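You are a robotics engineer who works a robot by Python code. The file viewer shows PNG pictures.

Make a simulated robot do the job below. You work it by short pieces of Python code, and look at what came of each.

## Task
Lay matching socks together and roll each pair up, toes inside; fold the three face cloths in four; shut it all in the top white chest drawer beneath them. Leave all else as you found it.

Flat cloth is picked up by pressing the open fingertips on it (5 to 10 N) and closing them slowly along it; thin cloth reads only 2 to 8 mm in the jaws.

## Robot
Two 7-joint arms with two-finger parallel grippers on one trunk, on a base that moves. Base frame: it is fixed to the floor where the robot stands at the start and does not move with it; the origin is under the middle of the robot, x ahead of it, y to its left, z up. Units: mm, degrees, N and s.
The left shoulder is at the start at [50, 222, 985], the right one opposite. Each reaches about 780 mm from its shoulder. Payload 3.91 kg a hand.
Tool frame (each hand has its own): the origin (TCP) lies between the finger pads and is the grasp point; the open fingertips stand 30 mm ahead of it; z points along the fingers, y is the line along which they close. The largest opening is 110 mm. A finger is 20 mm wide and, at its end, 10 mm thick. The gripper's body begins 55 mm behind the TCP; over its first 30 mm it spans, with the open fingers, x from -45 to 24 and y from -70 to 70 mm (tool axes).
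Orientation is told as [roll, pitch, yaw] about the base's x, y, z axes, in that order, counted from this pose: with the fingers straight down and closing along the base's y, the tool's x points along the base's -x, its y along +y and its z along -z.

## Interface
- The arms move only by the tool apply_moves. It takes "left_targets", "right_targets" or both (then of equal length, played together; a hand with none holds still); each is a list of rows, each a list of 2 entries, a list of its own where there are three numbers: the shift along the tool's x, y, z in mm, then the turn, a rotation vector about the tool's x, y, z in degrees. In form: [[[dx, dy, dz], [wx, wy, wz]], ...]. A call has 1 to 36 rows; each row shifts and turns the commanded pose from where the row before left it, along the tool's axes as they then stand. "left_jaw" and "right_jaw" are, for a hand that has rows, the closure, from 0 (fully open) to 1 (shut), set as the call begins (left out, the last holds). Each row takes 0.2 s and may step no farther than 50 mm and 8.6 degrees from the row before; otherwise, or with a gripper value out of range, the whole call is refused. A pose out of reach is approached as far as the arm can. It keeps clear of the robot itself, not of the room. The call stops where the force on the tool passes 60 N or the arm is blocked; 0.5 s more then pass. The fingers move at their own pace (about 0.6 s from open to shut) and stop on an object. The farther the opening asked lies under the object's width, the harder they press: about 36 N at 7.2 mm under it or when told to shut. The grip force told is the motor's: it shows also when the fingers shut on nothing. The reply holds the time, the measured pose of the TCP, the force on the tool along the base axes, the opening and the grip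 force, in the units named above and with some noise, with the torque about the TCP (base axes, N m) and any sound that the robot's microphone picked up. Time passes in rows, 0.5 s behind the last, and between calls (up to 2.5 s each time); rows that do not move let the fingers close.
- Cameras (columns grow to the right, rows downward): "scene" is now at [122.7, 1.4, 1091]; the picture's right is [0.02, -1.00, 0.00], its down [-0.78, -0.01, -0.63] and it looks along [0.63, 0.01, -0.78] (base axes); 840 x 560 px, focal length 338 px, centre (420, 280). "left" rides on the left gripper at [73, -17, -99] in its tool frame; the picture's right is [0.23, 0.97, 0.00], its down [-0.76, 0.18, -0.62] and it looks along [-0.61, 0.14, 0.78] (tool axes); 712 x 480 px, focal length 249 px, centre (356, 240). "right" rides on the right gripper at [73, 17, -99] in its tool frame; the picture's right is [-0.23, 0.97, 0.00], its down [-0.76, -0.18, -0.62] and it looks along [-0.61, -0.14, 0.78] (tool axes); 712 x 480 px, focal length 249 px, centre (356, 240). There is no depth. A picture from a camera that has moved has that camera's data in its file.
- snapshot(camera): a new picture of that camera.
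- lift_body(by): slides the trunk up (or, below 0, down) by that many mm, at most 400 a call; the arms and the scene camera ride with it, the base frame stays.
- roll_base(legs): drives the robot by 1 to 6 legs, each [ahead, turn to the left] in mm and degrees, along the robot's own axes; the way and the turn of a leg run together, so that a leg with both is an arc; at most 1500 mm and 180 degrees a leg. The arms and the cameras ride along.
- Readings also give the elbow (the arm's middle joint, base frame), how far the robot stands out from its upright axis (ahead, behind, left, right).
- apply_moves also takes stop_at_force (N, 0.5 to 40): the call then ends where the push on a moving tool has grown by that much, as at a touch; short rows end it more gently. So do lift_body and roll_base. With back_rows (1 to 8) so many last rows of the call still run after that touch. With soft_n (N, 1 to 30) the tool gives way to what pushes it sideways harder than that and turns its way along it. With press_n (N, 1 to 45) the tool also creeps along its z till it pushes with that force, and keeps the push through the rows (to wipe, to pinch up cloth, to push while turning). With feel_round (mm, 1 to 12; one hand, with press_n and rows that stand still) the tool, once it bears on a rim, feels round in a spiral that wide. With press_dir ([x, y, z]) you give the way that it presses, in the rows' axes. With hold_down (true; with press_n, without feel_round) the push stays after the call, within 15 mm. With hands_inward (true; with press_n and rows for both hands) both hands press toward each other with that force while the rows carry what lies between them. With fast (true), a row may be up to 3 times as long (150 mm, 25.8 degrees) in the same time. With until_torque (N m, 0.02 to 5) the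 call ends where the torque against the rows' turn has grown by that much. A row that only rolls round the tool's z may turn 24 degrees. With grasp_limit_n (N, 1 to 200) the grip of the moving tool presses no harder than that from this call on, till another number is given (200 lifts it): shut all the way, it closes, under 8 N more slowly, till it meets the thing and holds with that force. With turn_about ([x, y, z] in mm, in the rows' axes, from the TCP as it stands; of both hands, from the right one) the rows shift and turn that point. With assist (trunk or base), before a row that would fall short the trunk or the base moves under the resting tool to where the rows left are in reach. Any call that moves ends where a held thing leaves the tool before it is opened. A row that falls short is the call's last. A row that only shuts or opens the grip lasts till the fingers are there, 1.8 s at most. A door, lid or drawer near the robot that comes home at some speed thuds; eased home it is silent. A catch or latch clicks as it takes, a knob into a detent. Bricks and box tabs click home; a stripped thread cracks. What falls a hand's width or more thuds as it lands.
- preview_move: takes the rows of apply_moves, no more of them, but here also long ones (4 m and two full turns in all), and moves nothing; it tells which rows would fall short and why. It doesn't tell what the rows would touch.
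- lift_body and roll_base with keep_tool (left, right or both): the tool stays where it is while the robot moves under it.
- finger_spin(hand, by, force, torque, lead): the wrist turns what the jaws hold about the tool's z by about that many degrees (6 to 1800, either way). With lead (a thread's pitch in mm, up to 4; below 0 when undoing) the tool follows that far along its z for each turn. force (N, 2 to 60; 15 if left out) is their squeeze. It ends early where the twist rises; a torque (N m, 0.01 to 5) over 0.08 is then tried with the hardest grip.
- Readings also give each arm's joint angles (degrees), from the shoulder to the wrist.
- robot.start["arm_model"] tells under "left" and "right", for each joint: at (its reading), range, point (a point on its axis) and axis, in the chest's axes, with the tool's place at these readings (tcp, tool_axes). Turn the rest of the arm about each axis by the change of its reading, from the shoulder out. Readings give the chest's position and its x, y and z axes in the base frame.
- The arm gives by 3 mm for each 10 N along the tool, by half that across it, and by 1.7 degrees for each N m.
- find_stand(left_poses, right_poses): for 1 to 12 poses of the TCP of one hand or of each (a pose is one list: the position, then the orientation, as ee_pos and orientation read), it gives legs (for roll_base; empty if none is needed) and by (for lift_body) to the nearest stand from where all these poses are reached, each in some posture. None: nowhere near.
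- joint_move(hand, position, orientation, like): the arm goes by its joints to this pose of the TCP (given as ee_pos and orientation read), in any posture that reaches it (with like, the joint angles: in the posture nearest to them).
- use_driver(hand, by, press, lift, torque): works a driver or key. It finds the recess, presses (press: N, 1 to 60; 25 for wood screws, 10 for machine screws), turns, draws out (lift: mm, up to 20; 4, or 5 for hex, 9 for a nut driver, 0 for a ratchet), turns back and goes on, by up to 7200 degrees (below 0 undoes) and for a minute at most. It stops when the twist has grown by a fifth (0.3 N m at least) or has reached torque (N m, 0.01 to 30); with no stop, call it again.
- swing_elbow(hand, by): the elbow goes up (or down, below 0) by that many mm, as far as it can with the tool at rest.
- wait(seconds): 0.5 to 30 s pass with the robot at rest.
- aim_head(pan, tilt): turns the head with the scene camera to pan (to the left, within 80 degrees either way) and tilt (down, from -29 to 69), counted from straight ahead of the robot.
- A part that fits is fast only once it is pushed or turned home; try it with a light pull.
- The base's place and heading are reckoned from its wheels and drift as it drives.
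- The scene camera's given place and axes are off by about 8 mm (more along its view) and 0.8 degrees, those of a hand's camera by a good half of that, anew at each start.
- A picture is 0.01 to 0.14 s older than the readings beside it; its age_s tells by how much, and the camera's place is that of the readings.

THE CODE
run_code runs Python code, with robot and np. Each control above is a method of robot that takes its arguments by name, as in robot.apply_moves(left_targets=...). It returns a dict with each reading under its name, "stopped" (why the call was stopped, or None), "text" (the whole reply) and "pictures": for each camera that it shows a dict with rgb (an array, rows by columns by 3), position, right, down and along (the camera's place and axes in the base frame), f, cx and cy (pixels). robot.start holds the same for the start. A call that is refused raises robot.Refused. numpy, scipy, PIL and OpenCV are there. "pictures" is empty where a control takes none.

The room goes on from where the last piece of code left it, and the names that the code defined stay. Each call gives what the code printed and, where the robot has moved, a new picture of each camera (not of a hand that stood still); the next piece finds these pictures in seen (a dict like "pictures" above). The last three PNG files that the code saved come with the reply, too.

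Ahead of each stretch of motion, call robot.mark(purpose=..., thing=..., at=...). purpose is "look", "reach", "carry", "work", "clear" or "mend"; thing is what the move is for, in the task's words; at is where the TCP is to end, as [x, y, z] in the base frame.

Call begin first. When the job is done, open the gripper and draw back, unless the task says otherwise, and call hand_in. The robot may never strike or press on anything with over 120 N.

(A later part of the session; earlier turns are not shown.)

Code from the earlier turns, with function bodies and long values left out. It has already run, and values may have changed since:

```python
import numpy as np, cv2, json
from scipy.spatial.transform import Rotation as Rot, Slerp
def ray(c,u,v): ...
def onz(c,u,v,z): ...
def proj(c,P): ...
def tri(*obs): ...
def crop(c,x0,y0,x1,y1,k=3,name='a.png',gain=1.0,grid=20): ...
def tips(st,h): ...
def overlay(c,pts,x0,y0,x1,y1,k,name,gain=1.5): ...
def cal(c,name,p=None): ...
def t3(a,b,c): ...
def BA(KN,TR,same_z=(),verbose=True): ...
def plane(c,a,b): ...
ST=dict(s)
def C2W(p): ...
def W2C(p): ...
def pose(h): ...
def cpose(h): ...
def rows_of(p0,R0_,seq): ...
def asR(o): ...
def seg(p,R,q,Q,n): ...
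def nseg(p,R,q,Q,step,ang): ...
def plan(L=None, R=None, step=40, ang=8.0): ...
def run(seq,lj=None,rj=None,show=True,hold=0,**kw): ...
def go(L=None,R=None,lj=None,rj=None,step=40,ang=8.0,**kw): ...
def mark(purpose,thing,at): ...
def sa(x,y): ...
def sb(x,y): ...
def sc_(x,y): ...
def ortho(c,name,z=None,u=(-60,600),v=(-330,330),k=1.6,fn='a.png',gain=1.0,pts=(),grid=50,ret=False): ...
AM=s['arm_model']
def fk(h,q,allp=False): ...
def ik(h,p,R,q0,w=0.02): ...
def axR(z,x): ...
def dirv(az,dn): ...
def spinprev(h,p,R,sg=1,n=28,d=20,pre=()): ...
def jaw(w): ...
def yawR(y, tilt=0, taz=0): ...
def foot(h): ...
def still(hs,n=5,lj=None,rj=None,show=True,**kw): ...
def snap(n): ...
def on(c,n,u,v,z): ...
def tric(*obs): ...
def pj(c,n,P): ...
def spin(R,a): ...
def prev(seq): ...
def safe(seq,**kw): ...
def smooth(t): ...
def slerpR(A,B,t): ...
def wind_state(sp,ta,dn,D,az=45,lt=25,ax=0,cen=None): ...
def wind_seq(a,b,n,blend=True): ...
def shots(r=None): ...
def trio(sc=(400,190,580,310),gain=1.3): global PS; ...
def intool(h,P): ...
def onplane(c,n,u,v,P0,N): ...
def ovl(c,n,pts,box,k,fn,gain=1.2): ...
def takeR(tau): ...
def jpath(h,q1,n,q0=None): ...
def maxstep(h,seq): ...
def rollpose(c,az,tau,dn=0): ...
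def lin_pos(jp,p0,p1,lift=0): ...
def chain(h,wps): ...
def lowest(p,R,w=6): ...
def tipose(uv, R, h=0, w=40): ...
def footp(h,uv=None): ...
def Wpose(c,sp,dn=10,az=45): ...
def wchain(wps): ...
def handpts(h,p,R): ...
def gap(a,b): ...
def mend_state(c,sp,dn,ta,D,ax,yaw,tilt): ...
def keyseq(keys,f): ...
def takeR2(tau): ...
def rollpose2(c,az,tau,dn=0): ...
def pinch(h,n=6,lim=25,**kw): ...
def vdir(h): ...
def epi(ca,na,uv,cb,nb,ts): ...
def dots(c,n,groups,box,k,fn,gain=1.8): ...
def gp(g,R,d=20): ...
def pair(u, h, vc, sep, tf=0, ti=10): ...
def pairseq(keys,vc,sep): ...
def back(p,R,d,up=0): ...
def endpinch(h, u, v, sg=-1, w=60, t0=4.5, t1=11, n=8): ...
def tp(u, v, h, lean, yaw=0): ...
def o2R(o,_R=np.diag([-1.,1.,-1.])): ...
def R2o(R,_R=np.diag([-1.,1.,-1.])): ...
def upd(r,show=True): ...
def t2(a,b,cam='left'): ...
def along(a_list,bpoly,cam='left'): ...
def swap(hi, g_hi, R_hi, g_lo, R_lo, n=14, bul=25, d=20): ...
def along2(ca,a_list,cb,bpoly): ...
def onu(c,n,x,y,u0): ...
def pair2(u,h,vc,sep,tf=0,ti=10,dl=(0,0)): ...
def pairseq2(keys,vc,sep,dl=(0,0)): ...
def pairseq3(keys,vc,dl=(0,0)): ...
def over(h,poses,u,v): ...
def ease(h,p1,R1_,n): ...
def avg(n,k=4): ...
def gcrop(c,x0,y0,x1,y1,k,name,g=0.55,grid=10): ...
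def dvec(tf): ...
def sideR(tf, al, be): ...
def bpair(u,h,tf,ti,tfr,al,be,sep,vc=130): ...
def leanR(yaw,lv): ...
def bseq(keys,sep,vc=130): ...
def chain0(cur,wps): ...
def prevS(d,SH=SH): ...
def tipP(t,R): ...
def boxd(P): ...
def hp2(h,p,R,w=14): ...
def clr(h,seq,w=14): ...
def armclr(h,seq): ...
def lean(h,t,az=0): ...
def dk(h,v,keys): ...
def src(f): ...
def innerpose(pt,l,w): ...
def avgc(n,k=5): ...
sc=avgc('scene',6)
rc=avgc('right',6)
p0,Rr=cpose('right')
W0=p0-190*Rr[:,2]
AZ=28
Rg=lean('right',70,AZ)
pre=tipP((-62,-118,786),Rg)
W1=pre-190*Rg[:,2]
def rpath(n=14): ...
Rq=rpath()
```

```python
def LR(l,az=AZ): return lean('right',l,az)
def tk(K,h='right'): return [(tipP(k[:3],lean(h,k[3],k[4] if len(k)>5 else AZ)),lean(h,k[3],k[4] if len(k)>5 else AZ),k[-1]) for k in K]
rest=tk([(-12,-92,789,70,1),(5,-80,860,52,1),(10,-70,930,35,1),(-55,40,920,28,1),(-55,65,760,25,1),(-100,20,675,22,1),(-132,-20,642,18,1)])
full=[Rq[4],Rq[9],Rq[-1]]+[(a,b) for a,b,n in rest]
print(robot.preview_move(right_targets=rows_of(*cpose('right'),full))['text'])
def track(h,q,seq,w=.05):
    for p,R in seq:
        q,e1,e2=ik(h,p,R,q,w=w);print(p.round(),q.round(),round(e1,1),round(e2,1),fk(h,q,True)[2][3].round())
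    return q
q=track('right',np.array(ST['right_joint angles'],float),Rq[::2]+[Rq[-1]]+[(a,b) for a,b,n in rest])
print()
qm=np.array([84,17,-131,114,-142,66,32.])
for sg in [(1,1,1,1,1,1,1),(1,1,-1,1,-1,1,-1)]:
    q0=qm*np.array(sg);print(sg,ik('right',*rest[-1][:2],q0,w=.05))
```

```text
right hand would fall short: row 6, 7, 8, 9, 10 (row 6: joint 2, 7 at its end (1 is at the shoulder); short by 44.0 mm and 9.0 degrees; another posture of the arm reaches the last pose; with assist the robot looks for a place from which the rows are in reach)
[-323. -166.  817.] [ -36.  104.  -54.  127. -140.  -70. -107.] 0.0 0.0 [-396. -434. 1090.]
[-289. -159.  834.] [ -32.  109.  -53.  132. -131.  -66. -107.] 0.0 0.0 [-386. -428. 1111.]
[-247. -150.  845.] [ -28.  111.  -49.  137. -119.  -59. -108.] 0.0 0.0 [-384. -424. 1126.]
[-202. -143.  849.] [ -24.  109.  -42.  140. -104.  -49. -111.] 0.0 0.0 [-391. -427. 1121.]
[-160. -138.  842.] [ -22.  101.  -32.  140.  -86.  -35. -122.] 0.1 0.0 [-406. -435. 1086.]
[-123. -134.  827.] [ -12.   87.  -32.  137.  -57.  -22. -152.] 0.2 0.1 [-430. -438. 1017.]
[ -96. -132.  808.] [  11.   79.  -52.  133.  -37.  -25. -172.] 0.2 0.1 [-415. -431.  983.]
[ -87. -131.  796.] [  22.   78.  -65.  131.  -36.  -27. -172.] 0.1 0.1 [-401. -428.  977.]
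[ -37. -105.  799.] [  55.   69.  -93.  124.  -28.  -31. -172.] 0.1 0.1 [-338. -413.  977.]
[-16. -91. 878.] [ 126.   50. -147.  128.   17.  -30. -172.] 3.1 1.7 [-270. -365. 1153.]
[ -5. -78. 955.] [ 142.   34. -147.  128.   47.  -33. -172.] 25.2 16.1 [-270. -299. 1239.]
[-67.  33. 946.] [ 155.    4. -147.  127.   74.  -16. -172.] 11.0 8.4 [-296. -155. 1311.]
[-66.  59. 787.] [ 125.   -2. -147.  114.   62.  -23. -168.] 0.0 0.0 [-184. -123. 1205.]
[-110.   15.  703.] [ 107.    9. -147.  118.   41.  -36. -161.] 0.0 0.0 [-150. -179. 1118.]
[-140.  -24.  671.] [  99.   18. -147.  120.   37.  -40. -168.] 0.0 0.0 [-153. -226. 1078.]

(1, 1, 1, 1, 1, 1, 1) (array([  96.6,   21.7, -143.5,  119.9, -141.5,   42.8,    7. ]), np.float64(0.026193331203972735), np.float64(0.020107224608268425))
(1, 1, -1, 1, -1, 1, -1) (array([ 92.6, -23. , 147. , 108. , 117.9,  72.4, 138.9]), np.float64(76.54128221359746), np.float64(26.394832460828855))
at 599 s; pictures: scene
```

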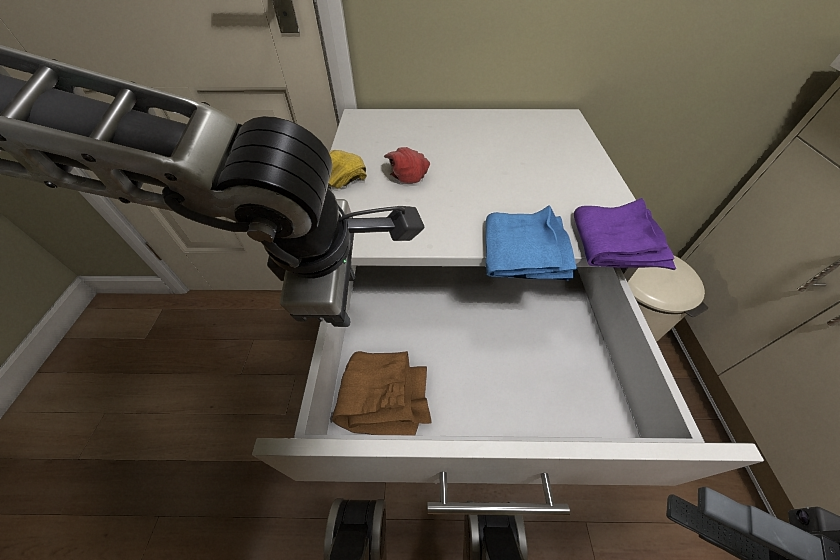

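```python
q=np.array([96.6,21.7,-143.5,119.9,-141.5,42.8,7.]);qn=np.array([75,35,-115,120,-130,40,0.])
seqb=[(a,b) for a,b,n in rest][::-1]+[Rq[-1]]
q=ik('right',*seqb[0],qn,w=.05)[0]
q=track('right',q,seqb)
print()
qc=np.array(ST['right_joint angles'],float)
for name,pp,QQ in [('pre',*Rq[-1]),('high',tipP((-85,-130,850),LR(60)),LR(60)),('high2',tipP((-90,-150,830),LR(55,35)),LR(55,35))]:
  for q0 in ([30,75,-75,130,-150,30,-30],[20,70,-70,130,150,30,10],[50,60,-90,130,-160,25,-30],[0,90,-50,135,-164,20,-60]):
    qq,e1,e2=ik('right',pp,QQ,np.array(q0,float),w=.05)
    if e1>1 or e2>1: print(name,'fail',qq.round(),round(e1),round(e2));continue
    path=[fk('right',qc+(qq-qc)*t) for t in np.linspace(0,1,21)]
    print(name,qq.round(),clr('right',path,40),np.array([a[0] for a in path[::4]]).round().tolist())
```

```text
[-140.  -24.  671.] [  83.   34. -126.  120. -139.   54.  -12.] 0.0 0.0 [-187. -297. 1004.]
[-110.   15.  703.] [  85.   29. -121.  118. -135.   56.  -11.] 0.0 0.0 [-172. -272. 1017.]
[-66.  59. 787.] [  95.   24. -113.  114. -120.   59.  -17.] 0.0 0.0 [-159. -247. 1063.]
[-67.  33. 946.] [111.  34. -99. 120. -98.  69. -28.] 0.0 0.0 [-197. -292. 1139.]
[ -5. -78. 955.] [ 109.   54. -100.  117.  -99.   61.  -51.] 0.0 0.0 [-258. -372. 1108.]
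[-16. -91. 878.] [  89.   65. -101.  127. -139.   42.  -34.] 0.0 0.0 [-297. -404. 1043.]
[ -37. -105.  799.] [   1.   53.  -27.  124. -164.   27.  -58.] 0.1 0.1 [-418. -372.  862.]
[ -87. -131.  796.] [ -19.   56.  -12.  131. -164.   22.  -60.] 0.0 0.0 [-478. -384.  880.]

pre [ -19.   56.  -12.  131. -164.   22.  -60.] {'panel': 0, 'fwall': 0, 'lwall': 287, 'rwall': 20, 'slab': 50, 'handle': 51} [[-335.0, -169.0, 806.0], [-305.0, -126.0, 779.0], [-260.0, -97.0, 763.0], [-202.0, -86.0, 761.0], [-141.0, -97.0, 773.0], [-87.0, -131.0, 796.0]]
pre [ 23.  78. -66. 131. 144.  27.   8.] {'panel': 0, 'fwall': 0, 'lwall': 297, 'rwall': 0, 'slab': 50, 'handle': 35} [[-335.0, -169.0, 806.0], [-232.0, -258.0, 715.0], [-252.0, -271.0, 645.0], [-253.0, -173.0, 662.0], [-172.0, -107.0, 752.0], [-87.0, -131.0, 796.0]]
pre [ -19.   56.  -12.  131. -164.   22.  -60.] {'panel': 0, 'fwall': 0, 'lwall': 287, 'rwall': 20, 'slab': 50, 'handle': 51} [[-335.0, -169.0, 806.0], [-305.0, -126.0, 779.0], [-260.0, -97.0, 763.0], [-202.0, -86.0, 761.0], [-141.0, -97.0, 773.0], [-87.0, -131.0, 796.0]]
pre [ -19.   56.  -12.  131. -164.   22.  -60.] {'panel': 0, 'fwall': 0, 'lwall': 287, 'rwall': 20, 'slab': 50, 'handle': 51} [[-335.0, -169.0, 806.0], [-305.0, -126.0, 779.0], [-260.0, -97.0, 763.0], [-202.0, -86.0, 761.0], [-141.0, -97.0, 773.0], [-87.0, -131.0, 796.0]]
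high [  41.   90.  -66.  144. -164.   30.  -26.] {'panel': 0, 'fwall': 5, 'lwall': 318, 'rwall': 17, 'slab': 98, 'handle': 66} [[-335.0, -169.0, 806.0], [-303.0, -139.0, 789.0], [-263.0, -121.0, 780.0], [-212.0, -117.0, 786.0], [-157.0, -124.0, 813.0], [-108.0, -142.0, 865.0]]
high [-29. 110.  -4. 144. 164.  30.  17.] {'panel': 0, 'fwall': 0, 'lwall': 315, 'rwall': 0, 'slab': 98, 'handle': 61} [[-335.0, -169.0, 806.0], [-216.0, -256.0, 731.0], [-231.0, -274.0, 685.0], [-241.0, -182.0, 721.0], [-174.0, -114.0, 817.0], [-108.0, -142.0, 865.0]]
high [  58.   90.  -83.  144. -164.   30.  -26.] {'panel': 0, 'fwall': 5, 'lwall': 321, 'rwall': 16, 'slab': 98, 'handle': 67} [[-335.0, -169.0, 806.0], [-303.0, -141.0, 789.0], [-262.0, -124.0, 780.0], [-212.0, -119.0, 786.0], [-157.0, -126.0, 813.0], [-108.0, -142.0, 865.0]]
high [  12.   90.  -37.  144. -164.   30.  -26.] {'panel': 0, 'fwall': 4, 'lwall': 312, 'rwall': 18, 'slab': 97, 'handle': 65} [[-335.0, -169.0, 806.0], [-304.0, -135.0, 788.0], [-263.0, -116.0, 779.0], [-213.0, -111.0, 785.0], [-158.0, -121.0, 812.0], [-107.0, -142.0, 865.0]]
high2 [  37.   94.  -63.  138. -140.   19.  -52.] {'panel': 0, 'fwall': 6, 'lwall': 345, 'rwall': 6, 'slab': 92, 'handle': 79} [[-335.0, -169.0, 806.0], [-290.0, -152.0, 789.0], [-242.0, -143.0, 783.0], [-193.0, -143.0, 791.0], [-148.0, -150.0, 812.0], [-110.0, -164.0, 847.0]]
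high2 [-19. 110. -15. 138. 164.  15.  13.] {'panel': 0, 'fwall': 0, 'lwall': 351, 'rwall': 0, 'slab': 92, 'handle': 91} [[-335.0, -169.0, 806.0], [-210.0, -270.0, 736.0], [-220.0, -317.0, 687.0], [-239.0, -245.0, 699.0], [-184.0, -163.0, 779.0], [-110.0, -164.0, 847.0]]
high2 [  55.   94.  -80.  138. -138.   20.  -54.] {'panel': 0, 'fwall': 7, 'lwall': 349, 'rwall': 6, 'slab': 92, 'handle': 80} [[-335.0, -169.0, 806.0], [-289.0, -155.0, 788.0], [-239.0, -147.0, 783.0], [-190.0, -147.0, 791.0], [-146.0, -152.0, 813.0], [-110.0, -164.0, 847.0]]
high2 [  12.   96.  -39.  138. -146.   18.  -45.] {'panel': 0, 'fwall': 6, 'lwall': 338, 'rwall': 7, 'slab': 92, 'handle': 75} [[-335.0, -169.0, 806.0], [-294.0, -148.0, 789.0], [-248.0, -137.0, 783.0], [-200.0, -137.0, 789.0], [-152.0, -146.0, 810.0], [-110.0, -164.0, 847.0]]
at 599 s; pictures: none, as the robot has not moved
```

```python
def dense(wps,step=25,ang=5):
    out=[wps[0]]
    for (p,R),(q,Q) in zip(wps[:-1],wps[1:]):
        n=int(max(1,np.ceil(np.linalg.norm(q-p)/step),np.ceil(np.degrees(Rot.from_matrix(R.T@Q).magnitude())/ang)));out+=seg(p,R,q,Q,n)
    return out
def trk(h,q,seq,w=.05):
    Q=[];E=0
    for p,R in seq:
        q,e1,e2=ik(h,p,R,q,w=w);Q.append(q);E=max(E,e1,e2)
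    return np.array(Q),E
def T(u,v,z,l,az,h='right'): R=lean(h,l,az);return (tipP((u,v,z),R),R)
for az in (0,10,20,28):
  for lg in (70,60):
    wp=[T(-132,-20,642,18,az),T(-55,65,760,25,az),T(-55,40,920,28,az),T(10,-70,930,35,az),T(5,-80,860,50,az),T(-10,-98,789,lg,az),T(-60,-98-50*np.tan(np.radians(az)),790,lg,az)]
    d=dense(wp);q=ik('right',*d[0],qn,w=.05)[0];Q,E=trk('right',q,d)
    print(az,lg,round(E,1),'end',Q[-1].round(),'min',Q.min(0).round()[4:],'max',Q.max(0).round()[3:])
```

```text
0 70 16.8 end [ 103.   17. -147.  136. -164.  100.   56.] min [-164.   69.  -14.] max [ 136. -103.  100.   56.]
0 60 8.8 end [ 109.   26. -147.  138. -164.   85.   48.] min [-164.   69.  -14.] max [ 138. -103.   88.   48.]
10 70 4.5 end [ -21.  -22.   10.  137. -155.   53. -132.] min [-164.   53. -132.] max [ 137. -102.   81.    6.]
10 60 4.6 end [ -14.  -23.   12.  139. -164.   69. -127.] min [-164.   63. -127.] max [ 139. -102.   81.    6.]
20 70 0.4 end [ -21.   37.   -6.  134. -164.   34.  -74.] min [-164.   34.  -74.] max [ 134. -100.   73.   -4.]
20 60 0.3 end [ -10.   51.  -16.  137. -164.   47.  -57.] min [-164.   47.  -57.] max [ 137. -100.   73.   -4.]
28 70 0.2 end [ -20.   58.  -11.  131. -164.   21.  -58.] min [-164.   21.  -58.] max [131. -97.  67. -12.]
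28 60 0.2 end [   1.   73.  -31.  134. -164.   30.  -42.] min [-164.   30.  -51.] max [134. -97.  67. -12.]
at 599 s; pictures: none, as the robot has not moved
```

```python
def LO(l,az): return lean('left',l,az)
def TO(u,v,z,l,az): R=LO(l,az);return (tipP((u,v,z),R),R)
AZ=22
pre,Rg=TO(-62,-118,786,70,AZ);W1=pre-190*Rg[:,2]
Rin=lean('right',70,AZ)
def rpath(sg,n=24,hh=70):
    out=[]
    for t in np.arange(1,n+1)/n:
        e=t*t*(3-2*t)*0.4+t*0.6
        Q=slerpR(Rr,Rin,e);f=np.clip((t-0.02)/0.96,0,1)
        Q=Q@Rot.from_rotvec([0,0,sg*np.pi*f]).as_matrix()
        W=W0+(W1-W0)*e+np.array([0,0,1])*(hh*np.sin(np.pi*e)**0.7)
        out.append((W+190*Q[:,2],Q))
    return out
for sg in (1,-1):
    Rq=rpath(sg);Q,E=trk('right',qc,Rq);print(sg,E,Q[-1].round(),'cam z',[round((a[0]+a[1]@np.array([73,17,-99.]))[2]) for a in Rq[::4]],clr('right',Rq,92),maxstep('right',Rq))
```

```text
1 3.8362991943943996 [-66. 147.   2. 134. -41. -74.  62.] cam z [841, 911, 953, 956, 922, 864] {'panel': 30, 'fwall': 53, 'lwall': 337, 'rwall': 59, 'slab': 51, 'handle': 96} (np.float64(14.597864430240946), np.float64(8.452174694789743))
-1 28.844768501826483 [ 115.   60. -145.  137. -164.   46. -172.] cam z [831, 827, 821, 815, 814, 818] {'panel': 17, 'fwall': 53, 'lwall': 324, 'rwall': 55, 'slab': 51, 'handle': 97} (np.float64(14.597864430240946), np.float64(7.777662788080221))
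at 599 s; pictures: none, as the robot has not moved
```

```python
Rq=rpath(1,24,60)
restO=[TO(-10,-95,789,70,AZ),TO(5,-80,860,52,AZ),TO(10,-70,930,35,AZ),TO(-55,40,920,28,AZ),TO(-55,65,760,25,AZ),TO(-100,20,675,22,AZ),TO(-132,-20,642,18,AZ)]
full=Rq+restO
print(robot.preview_move(right_targets=rows_of(*cpose('right'),full))['text'])
print(clr('right',Rq,92),maxstep('right',Rq))
for a in restO: print(a[0].round(),clr('right',[a],20))
q=ik('right',pre,Rg,np.array([15,80,-55,131,-30,-30,8.]),w=.05)[0]
track('right',q,[(pre,Rg)]+restO)
print(cpose('left'))
```

```text
every row is in reach
{'panel': 29, 'fwall': 53, 'lwall': 333, 'rwall': 59, 'slab': 51, 'handle': 95} (np.float64(13.175621841394134), np.float64(8.452174694789743))
[ -36. -106.  799.] {'panel': 73, 'fwall': 91, 'lwall': 323, 'rwall': 65, 'slab': 3, 'handle': 143}
[-17. -89. 878.] {'panel': 170, 'fwall': 190, 'lwall': 329, 'rwall': 163, 'slab': 64, 'handle': 242}
[ -6. -76. 955.] {'panel': 254, 'fwall': 278, 'lwall': 356, 'rwall': 247, 'slab': 138, 'handle': 329}
[-68.  35. 946.] {'panel': 225, 'fwall': 255, 'lwall': 265, 'rwall': 315, 'slab': 144, 'handle': 305}
[-67.  60. 787.] {'panel': 108, 'fwall': 120, 'lwall': 157, 'rwall': 219, 'slab': 28, 'handle': 171}
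[-110.   16.  703.] {'panel': 39, 'fwall': 40, 'lwall': 167, 'rwall': 146, 'slab': 54, 'handle': 86}
[-141.  -23.  671.] {'panel': 9, 'fwall': 6, 'lwall': 196, 'rwall': 104, 'slab': 80, 'handle': 48}
[ -88. -129.  796.] [ 15.  74. -58. 133. -31. -36.   1.] 0.0 0.0 [-404. -423.  957.]
[ -36. -106.  799.] [ 28.  64. -62. 126. -17. -36. -11.] 0.0 0.0 [-365. -403.  926.]
[-17. -89. 878.] [ 54.  60. -62. 129.  38. -60. -41.] 0.1 0.0 [-302. -392.  962.]
[ -6. -76. 955.] [ 74.  48. -58. 118.  66. -86. -50.] 0.0 0.0 [-233. -353. 1001.]
[-68.  35. 946.] [  79.   28.  -65.  120.   65. -100.  -29.] 0.0 0.0 [-170. -266. 1006.]
[-67.  60. 787.] [ 64.  25. -80. 114.  46. -86. -28.] 0.0 0.0 [-188. -253.  930.]
[-110.   16.  703.] [ 54.  34. -87. 118.  36. -78. -27.] 0.0 0.0 [-230. -294.  899.]
[-141.  -23.  671.] [ 51.  41. -90. 120.  35. -74. -28.] 0.0 0.0 [-256. -324.  898.]
(array([-117.6,  184.8,  842.7]), array([[-0. , -1. ,  0.3],
       [-1. ,  0. ,  0. ],
       [-0. , -0.3, -1. ]]))
at 599 s; pictures: scene
```

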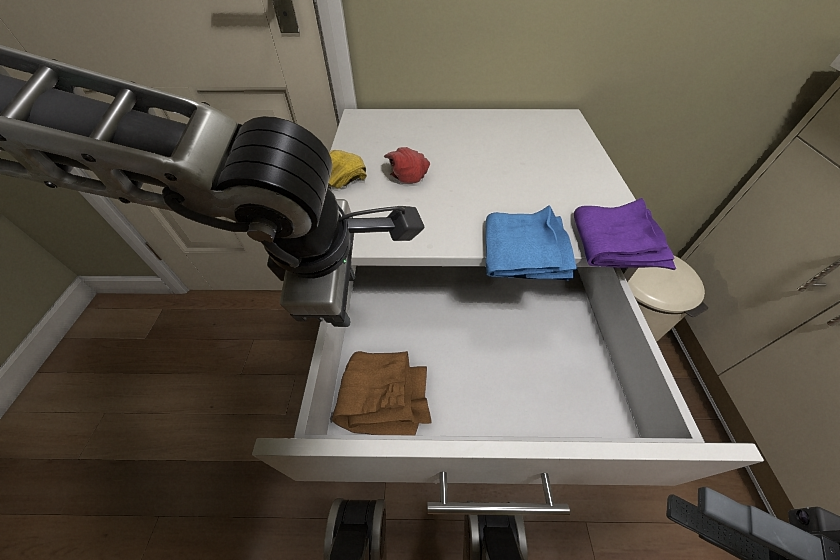

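```python
zr=np.array([0.54,-0.33,-0.77]);RR=axR(zr,[0,-1,0]);RR=axR(zr,np.cross([-1,0,0],zr)*1.0) 
print(RR.round(2))
hov=tipP((150,150,885),RR)
Lq=chain('left',[(np.array([-70,185,900.]),slerpR(cpose('left')[1],RR,0.3),7),(np.array([40,172,925.]),slerpR(cpose('left')[1],RR,0.7),9),(hov,RR,8)])
print(len(Lq),len(Rq),clr('left',Lq,50),maxstep('left',Lq),prev({'left':Lq,'right':Rq}))
print(robot.preview_move(left_targets=rows_of(*cpose('left'),Lq[-1:]+[(tipP((226,110,786),RR),RR)]))['text'])
```

```text
[[-0.  -0.8  0.5]
 [-0.9 -0.2 -0.3]
 [ 0.4 -0.5 -0.8]]
24 24 {'panel': 135, 'fwall': 144, 'lwall': 95, 'rwall': 385, 'slab': 81, 'handle': 215} (np.float64(12.616861146306782), np.float64(1.3172085120173793)) True
every row is in reach
at 599 s; pictures: scene
```

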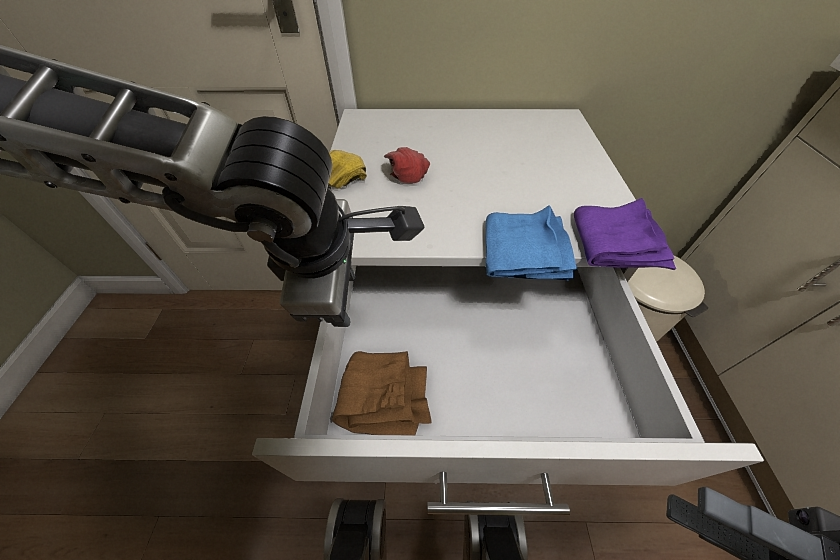

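```python
mark('reach','blue face cloth',pre)
r=run({'left':Lq,'right':Rq},rj=jaw(90),lj=jaw(95))
rc=avgc('right',4);lc=avgc('left',4);sc=avgc('scene',2)
gcrop(rc,230,130,480,330,4,'a.png',g=0.6)
gcrop(lc,180,80,480,300,3.5,'b.png',g=0.7)
```

```text
t 604.4 stopped None
  left c [134.3 161.2 908.1] o [-32.8  23.3  89.9] F [0.3, -1.8, -0.6] open 95.0 gf 0.1 q [98, 30, -101, 81, -98, 47, -26]
  right c [ -88.1 -128.4  796. ] o [-70.    0.2 112.1] F [-0.2, 3.0, 1.4] open 90.5 gf 0.1 q [-9, 65, -30, 133, -18, -30, -20]
at 604 s; pictures: scene, right, left, a.png, b.png
```

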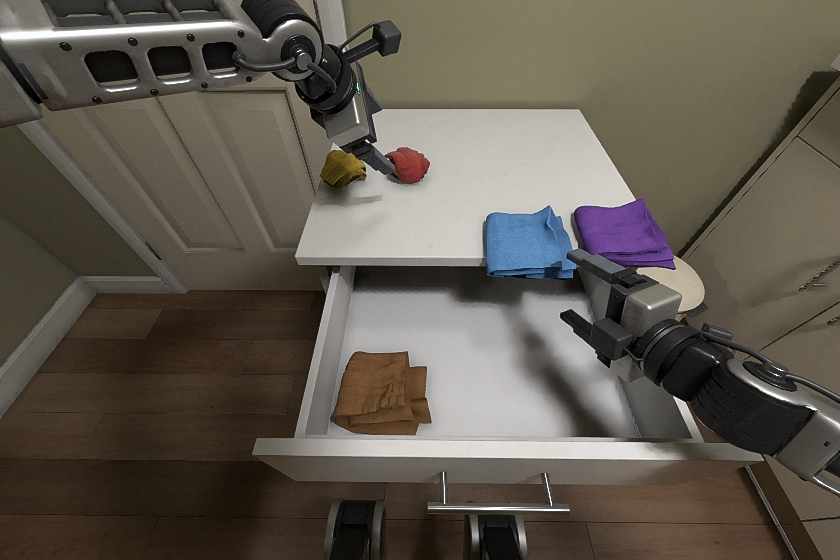

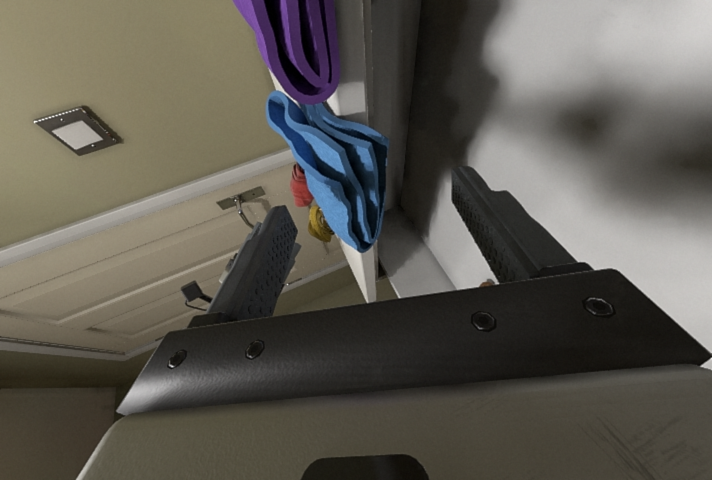

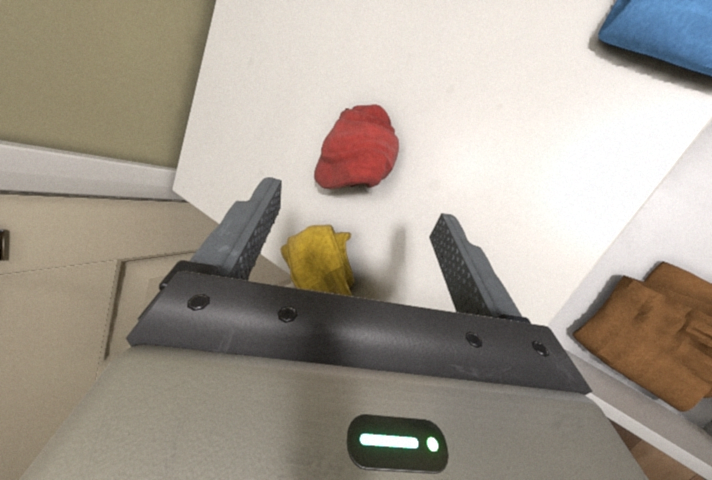

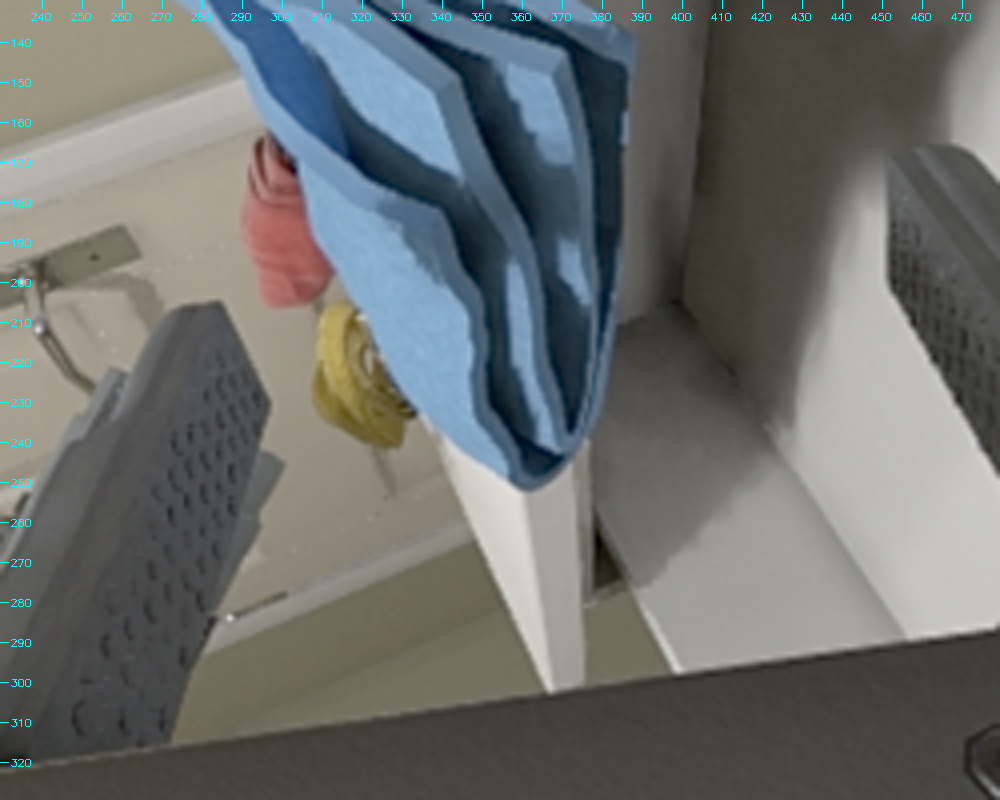

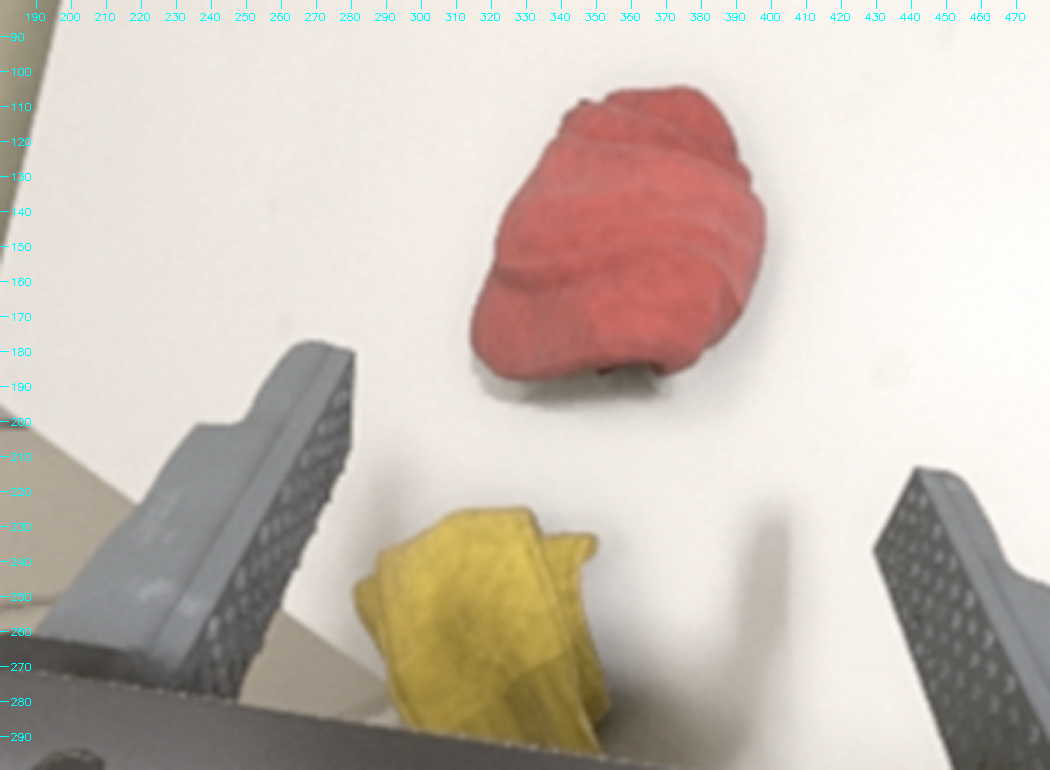

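```python
for nm,a,b in [('L1',(559,266.5),(338,184)),('L2',(576,268.5),(339,152)),('L3',(573,277.3),(368,147)),('L4',(567.5,280),(387,142))]:
    print(nm,tric((sc,'scene',*a),(rc,'right',*b)))
for t in [(-2,-95,778),(-6,-96,783),(-10,-97,789)]:
    p,R=TO(*t,70,AZ)
    for w in (90,50,14):
        lo=[p+R@np.array([x,y,30]) for x in(-10,10) for y in (w/2,w/2+10)];up=[p+R@np.array([x,-w/2,30]) for x in(-10,10)]
        print(t,w,'lower',np.max(lo,0).round(),np.min(lo,0).round(),'upper',np.mean(up,0).round())
```

```text
L1 (array([ -35.1, -107.4,  794.1]), [1.0, 1.0])
L2 (array([ -36.3, -132.2,  790.6]), [0.4, 0.4])
L3 (array([ -40. , -132.1,  775. ]), [0.2, 0.2])
L4 (array([ -36.5, -128.6,  762.7]), [1.0, 1.0])
(-2, -95, 778) 90 lower [-13. -91. 736.] [ -23. -111.  726.] upper [ 12. -89. 820.]
(-2, -95, 778) 50 lower [ -6. -89. 755.] [ -17. -109.  745.] upper [  6. -92. 801.]
(-2, -95, 778) 14 lower [ -0. -87. 771.] [ -11. -106.  762.] upper [  0. -94. 785.]
(-6, -96, 783) 90 lower [-17. -92. 741.] [ -27. -112.  731.] upper [  8. -90. 825.]
(-6, -96, 783) 50 lower [-10. -90. 760.] [ -21. -110.  750.] upper [  2. -93. 806.]
(-6, -96, 783) 14 lower [ -4. -88. 776.] [ -15. -107.  767.] upper [ -4. -95. 790.]
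(-10, -97, 789) 90 lower [-21. -93. 747.] [ -31. -113.  737.] upper [  4. -91. 831.]
(-10, -97, 789) 50 lower [-14. -91. 766.] [ -25. -111.  756.] upper [ -2. -94. 812.]
(-10, -97, 789) 14 lower [ -8. -89. 782.] [ -19. -108.  773.] upper [ -8. -96. 796.]
at 604 s; pictures: none, as the robot has not moved
```

```python
s=chain('right',[TO(-9,-94,785,70,AZ)+(4,)])
r=run({'right':s},show=False)
r=run({'right':chain('right',[TO(-10,-94,790,70,AZ)+(2,)])},rj=1,hold=5,grasp_limit_n=25)
rc=avgc('right',3)
gcrop(rc,230,60,480,300,4,'a.png',g=0.6)
```

```text
t 607.6 stopped None
  left c [134.3 161.2 908.1] o [-32.8  23.3  90. ] F [0.3, -1.9, -0.6] open 95.0 gf 0.1 q [98, 30, -101, 81, -98, 47, -26]
  right c [ -36.4 -105.1  799.7] o [-69.9   0.1 112. ] F [-1.6, 2.8, 1.1] open 34.6 gf 0.1 q [10, 57, -40, 126, -6, -34, -31]
at 608 s; pictures: scene, right, a.png
```

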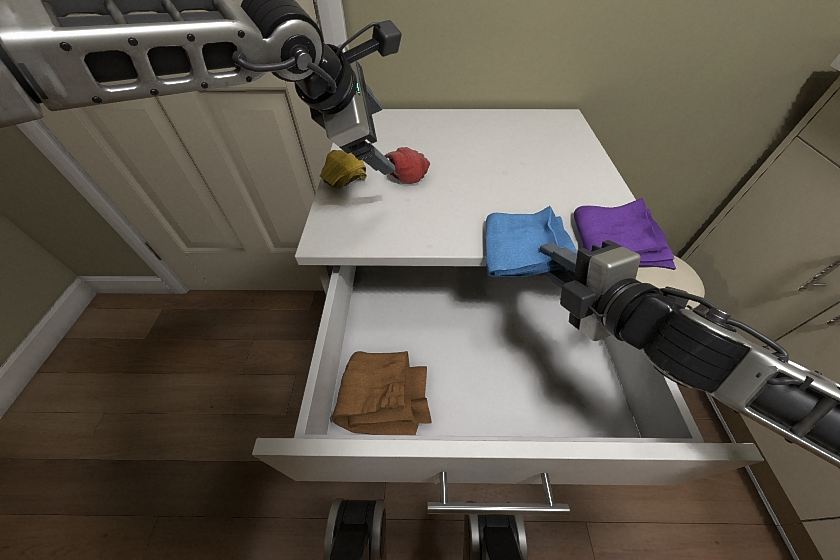

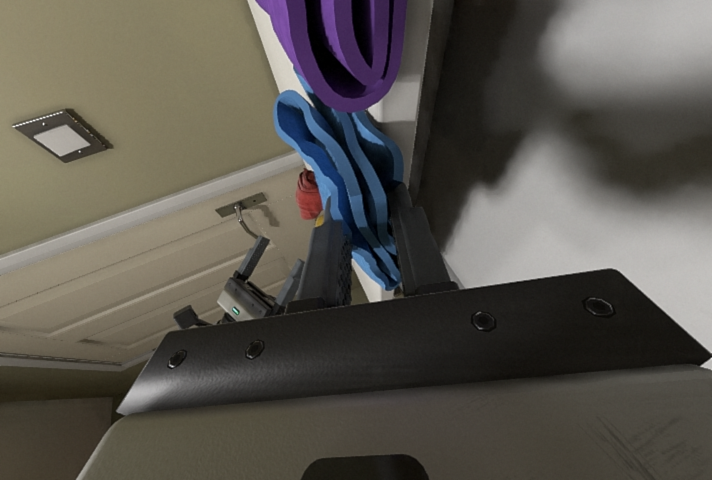

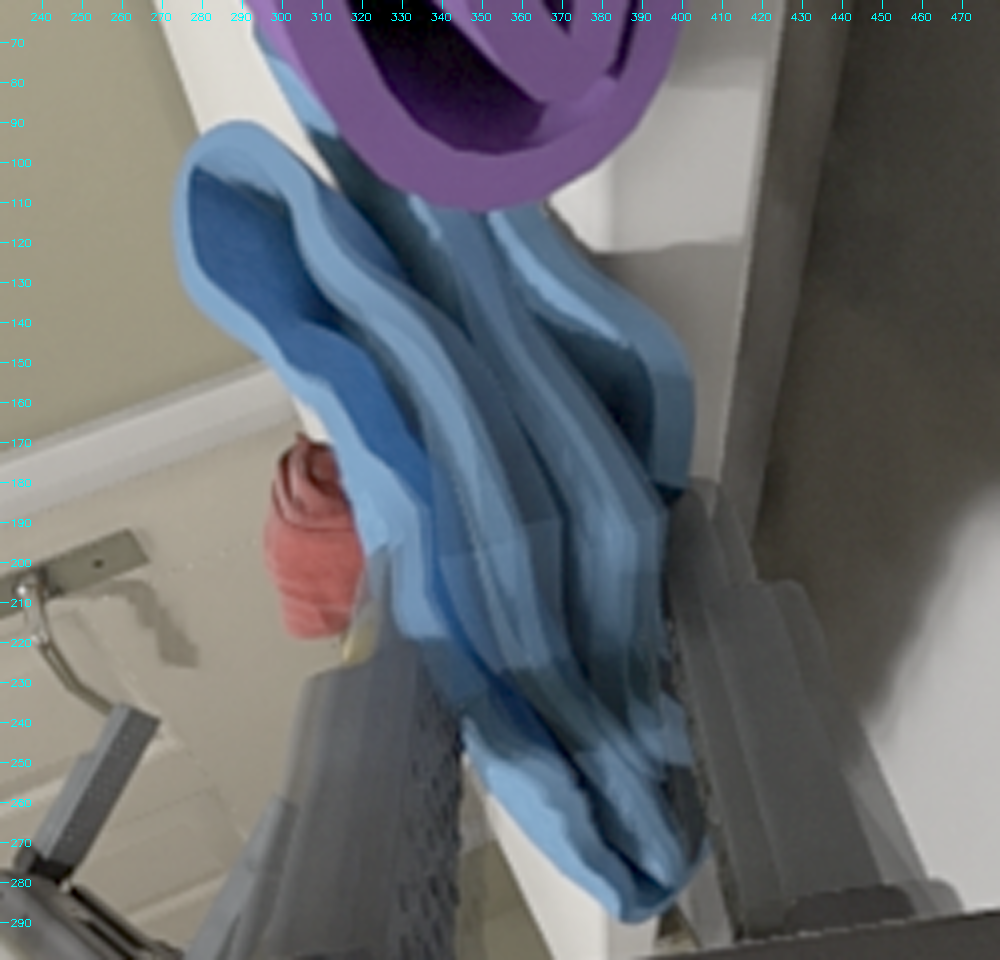

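```python
r=still(['right'],3)
rc=avgc('right',3)
gcrop(rc,270,80,450,300,4.5,'a.png',g=0.5)
```

```text
t 609.3 stopped None
  left c [134.  161.1 908.3] o [-32.9  23.3  90. ] F [0.3, -1.8, -0.5] open 95.0 gf 0.1 q [98, 30, -101, 81, -98, 47, -26]
  right c [ -37.8 -105.1  800.3] o [-70.1  -0.2 112.2] F [-4.9, 0.8, 1.6] open 12.5 gf 20.7 q [9, 58, -40, 126, -6, -34, -31]
at 609 s; pictures: scene, right, a.png
```

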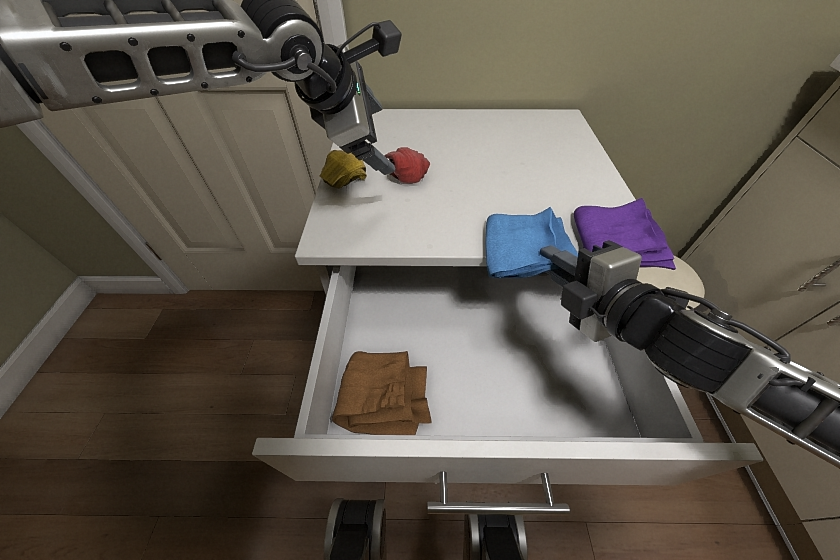

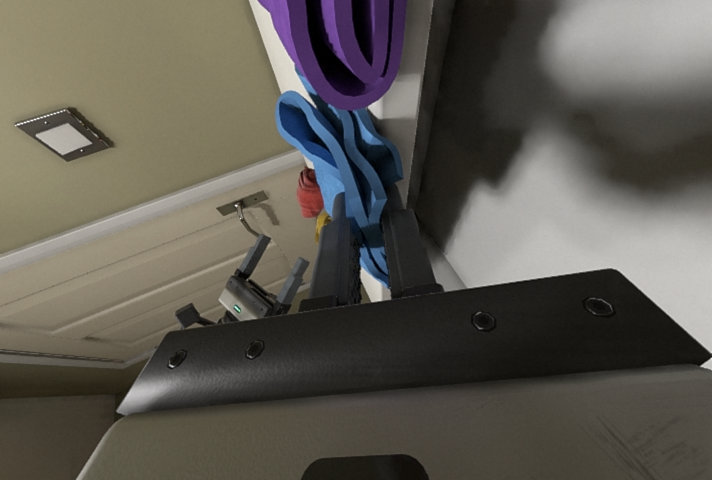

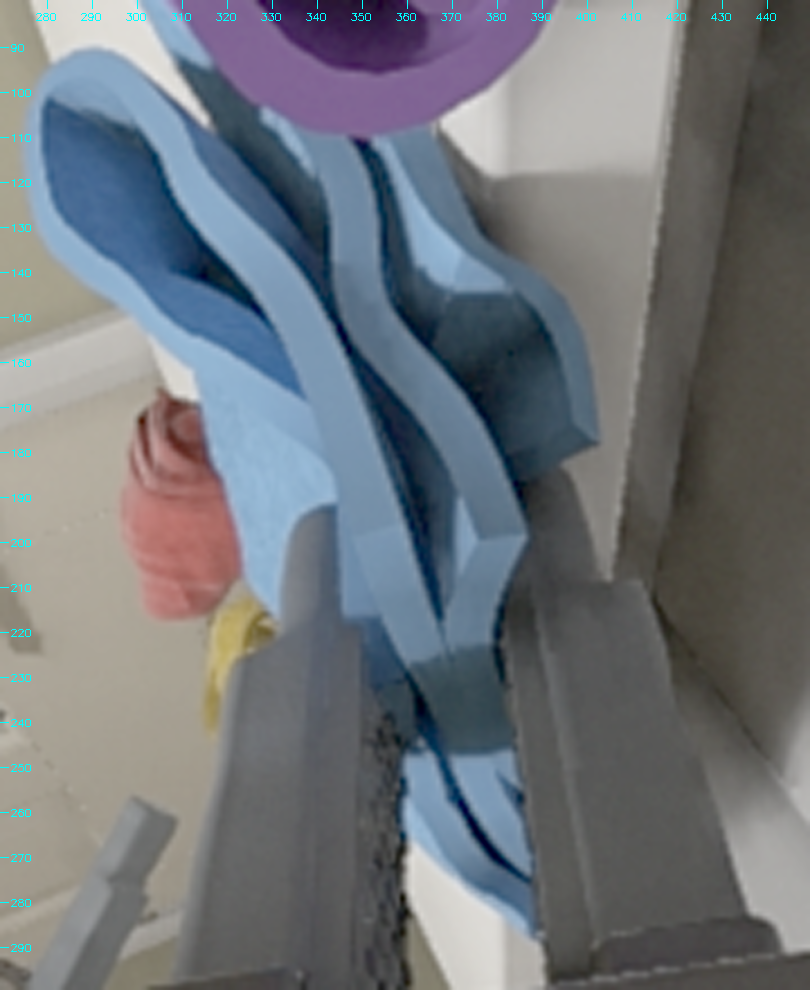

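```python
mark('mend','blue face cloth',TO(-10,-94,790,70,AZ)[0])
r=run({'right':chain('right',[TO(-13,-95,782,70,AZ)+(2,)])},rj=jaw(104),hold=2,grasp_limit_n=200)
rc=avgc('right',3)
gcrop(rc,270,80,480,300,4.5,'a.png',g=0.5)
print(ST['right_opening'])
```

```text
t 610.3 stopped None
  left c [134.3 161.2 908. ] o [-32.8  23.3  90. ] F [0.1, -2.5, -0.4] open 95.0 gf 0.1 q [98, 30, -101, 81, -98, 47, -26]
  right c [ -37.2 -105.5  792. ] o [-69.9   0.3 111.7] F [-0.7, 2.9, 1.4] open 103.7 gf 0.0 q [8, 56, -40, 125, -8, -33, -30]
103.7
at 611 s; pictures: scene, right, a.png
```

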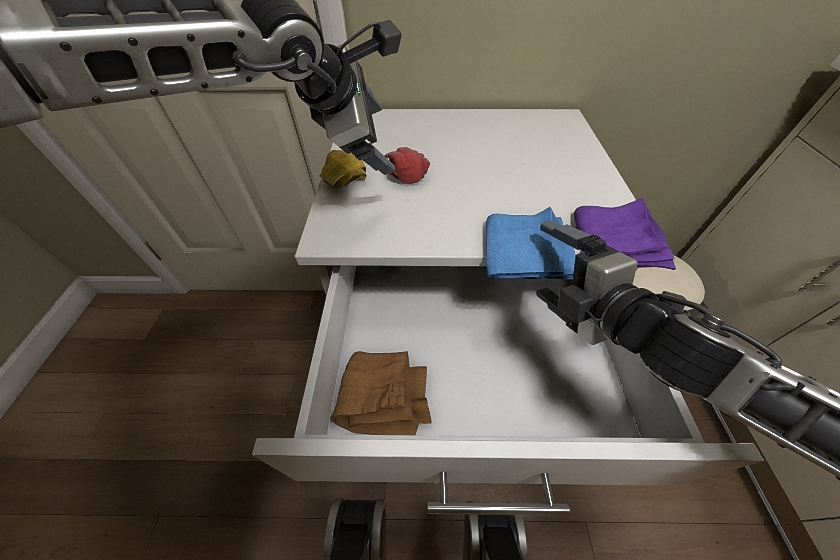

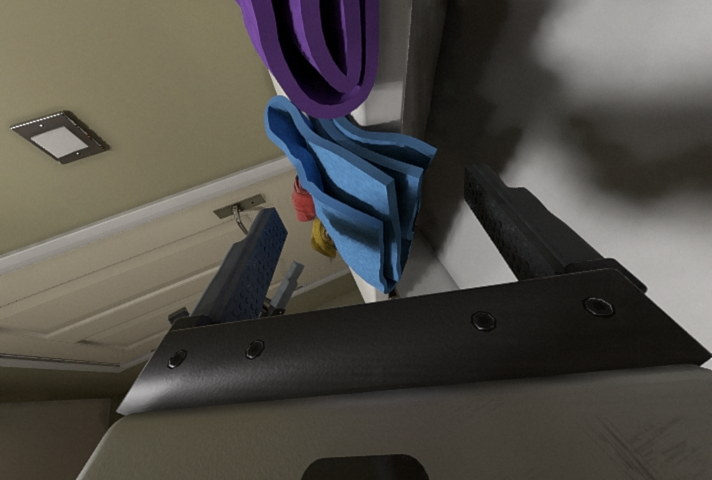

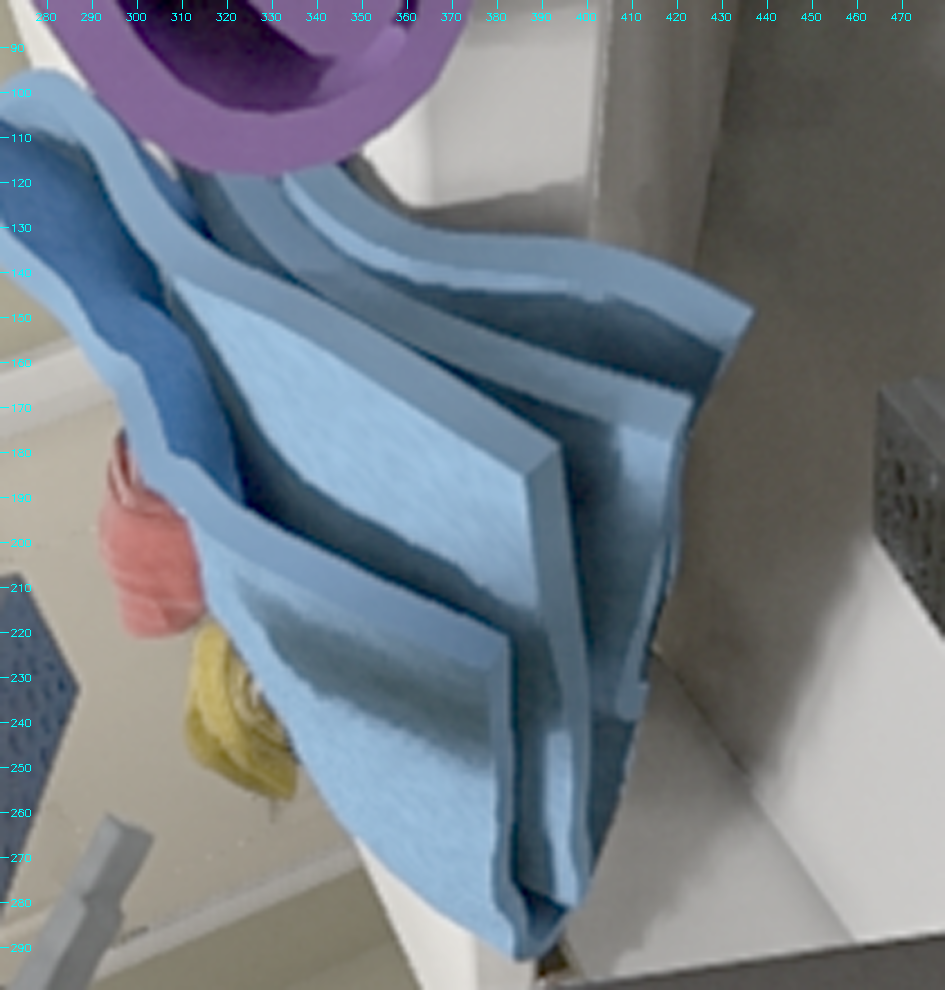

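```python
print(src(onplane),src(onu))
def onv(c,n,x,y,v0):
    a=on(c,n,x,y,700.);b=on(c,n,x,y,900.);t=(v0-a[1])/(b[1]-a[1]);return a+(b-a)*t
for nm,xy,v0 in [('L4',(436,149),-128),('L4mid',(405,134),-130),('L4top',(362,130),-132),('L3',(423,167),-132),('L2',(393,178),-132),('L1',(383,221),-108),('edge@-100',(419,205),-100),('edge@-85',(414,228),-85),('slab top edge',(362,123),-138),('slab low edge',(402,120),-138)]:
    print(nm,onv(rc,'right',*xy,v0).round(1))
p,R=cpose('right');print(p+30*R[:,2],[ (p+R@np.array([x,52,30])).round() for x in(-10,10)])
```

```text
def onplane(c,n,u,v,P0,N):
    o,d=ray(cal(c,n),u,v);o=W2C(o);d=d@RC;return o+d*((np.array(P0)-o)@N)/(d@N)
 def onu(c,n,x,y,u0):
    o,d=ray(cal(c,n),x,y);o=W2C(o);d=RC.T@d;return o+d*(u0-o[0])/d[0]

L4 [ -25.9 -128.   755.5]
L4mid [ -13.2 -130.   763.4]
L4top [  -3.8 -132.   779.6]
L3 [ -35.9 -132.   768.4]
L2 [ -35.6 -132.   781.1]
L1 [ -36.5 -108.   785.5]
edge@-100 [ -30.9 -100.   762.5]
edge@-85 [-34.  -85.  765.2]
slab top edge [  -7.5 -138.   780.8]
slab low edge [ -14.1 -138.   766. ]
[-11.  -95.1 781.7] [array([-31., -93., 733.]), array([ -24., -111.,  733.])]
at 611 s; pictures: none, as the robot has not moved
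```

```python
def lowtip(u,v,z,w,l,az):
    # pose from the lower finger's leading tip corner (u), middle v, inner face height z
    R=LO(l,az);c=np.array([u-10*abs(np.sin(np.radians(az))),v,z],float);return (c-R@np.array([0,w/2,30.]),R)
w=76
s=chain('right',[lowtip(-8,-100,738,w,70,AZ)+(2,),lowtip(5,-96,742,w,70,AZ)+(2,),lowtip(4,-96,749,w,70,AZ)+(1,),lowtip(-8,-96,755,w,70,AZ)+(3,),lowtip(-8.5,-95,778,w,70,AZ)+(4,)])
for a in s: print(a[0].round(),clr('right',[a],w)['slab'],(a[0]+a[1]@np.array([0,-w/2,30])).round())
```

```text
[ -32. -106.  788.] 0 [  7. -90. 813.]
[ -26. -106.  784.] 0 [ 12. -90. 809.]
[ -19. -104.  786.] 0 [ 19. -88. 811.]
[ -13. -102.  788.] 0 [ 25. -86. 813.]
[ -14. -102.  795.] 0 [ 24. -86. 820.]
[ -18. -102.  797.] 0 [ 20. -86. 822.]
[ -22. -102.  799.] 0 [ 16. -86. 824.]
[ -26. -102.  801.] 0 [ 12. -86. 826.]
[ -26. -101.  807.] 0 [ 12. -86. 832.]
[ -26. -101.  812.] 0 [ 12. -86. 838.]
[ -26. -101.  818.] 0 [ 12. -86. 844.]
[ -26. -101.  824.] 2 [ 12. -85. 849.]
at 611 s; pictures: none, as the robot has not moved
```

```python
AZ=15
s=chain('right',[lowtip(-12,-100,736,w,70,18)+(2,),lowtip(5,-97,741,w,70,AZ)+(2,),lowtip(4,-97,749,w,70,AZ)+(1,),lowtip(-8,-97,754,w,70,AZ)+(3,),lowtip(-8.5,-96,778,w,70,AZ)+(4,)])
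r=safe({'right':s},rj=jaw(w))
rc=avgc('right',3)
gcrop(rc,270,80,480,300,4.5,'a.png',g=0.5)
```

```text
t 613.3 stopped None
  left c [134.3 161.1 908. ] o [-32.8  23.3  90. ] F [0.1, -2.5, -0.4] open 95.0 gf 0.1 q [98, 30, -101, 81, -98, 47, -26]
  right c [-26.2 -99.6 824.2] o [-70.    0.1 105. ] F [1.1, 2.5, 0.7] open 75.6 gf 0.5 q [13, 52, -40, 129, -6, -47, -32]
at 613 s; pictures: scene, right, a.png
```

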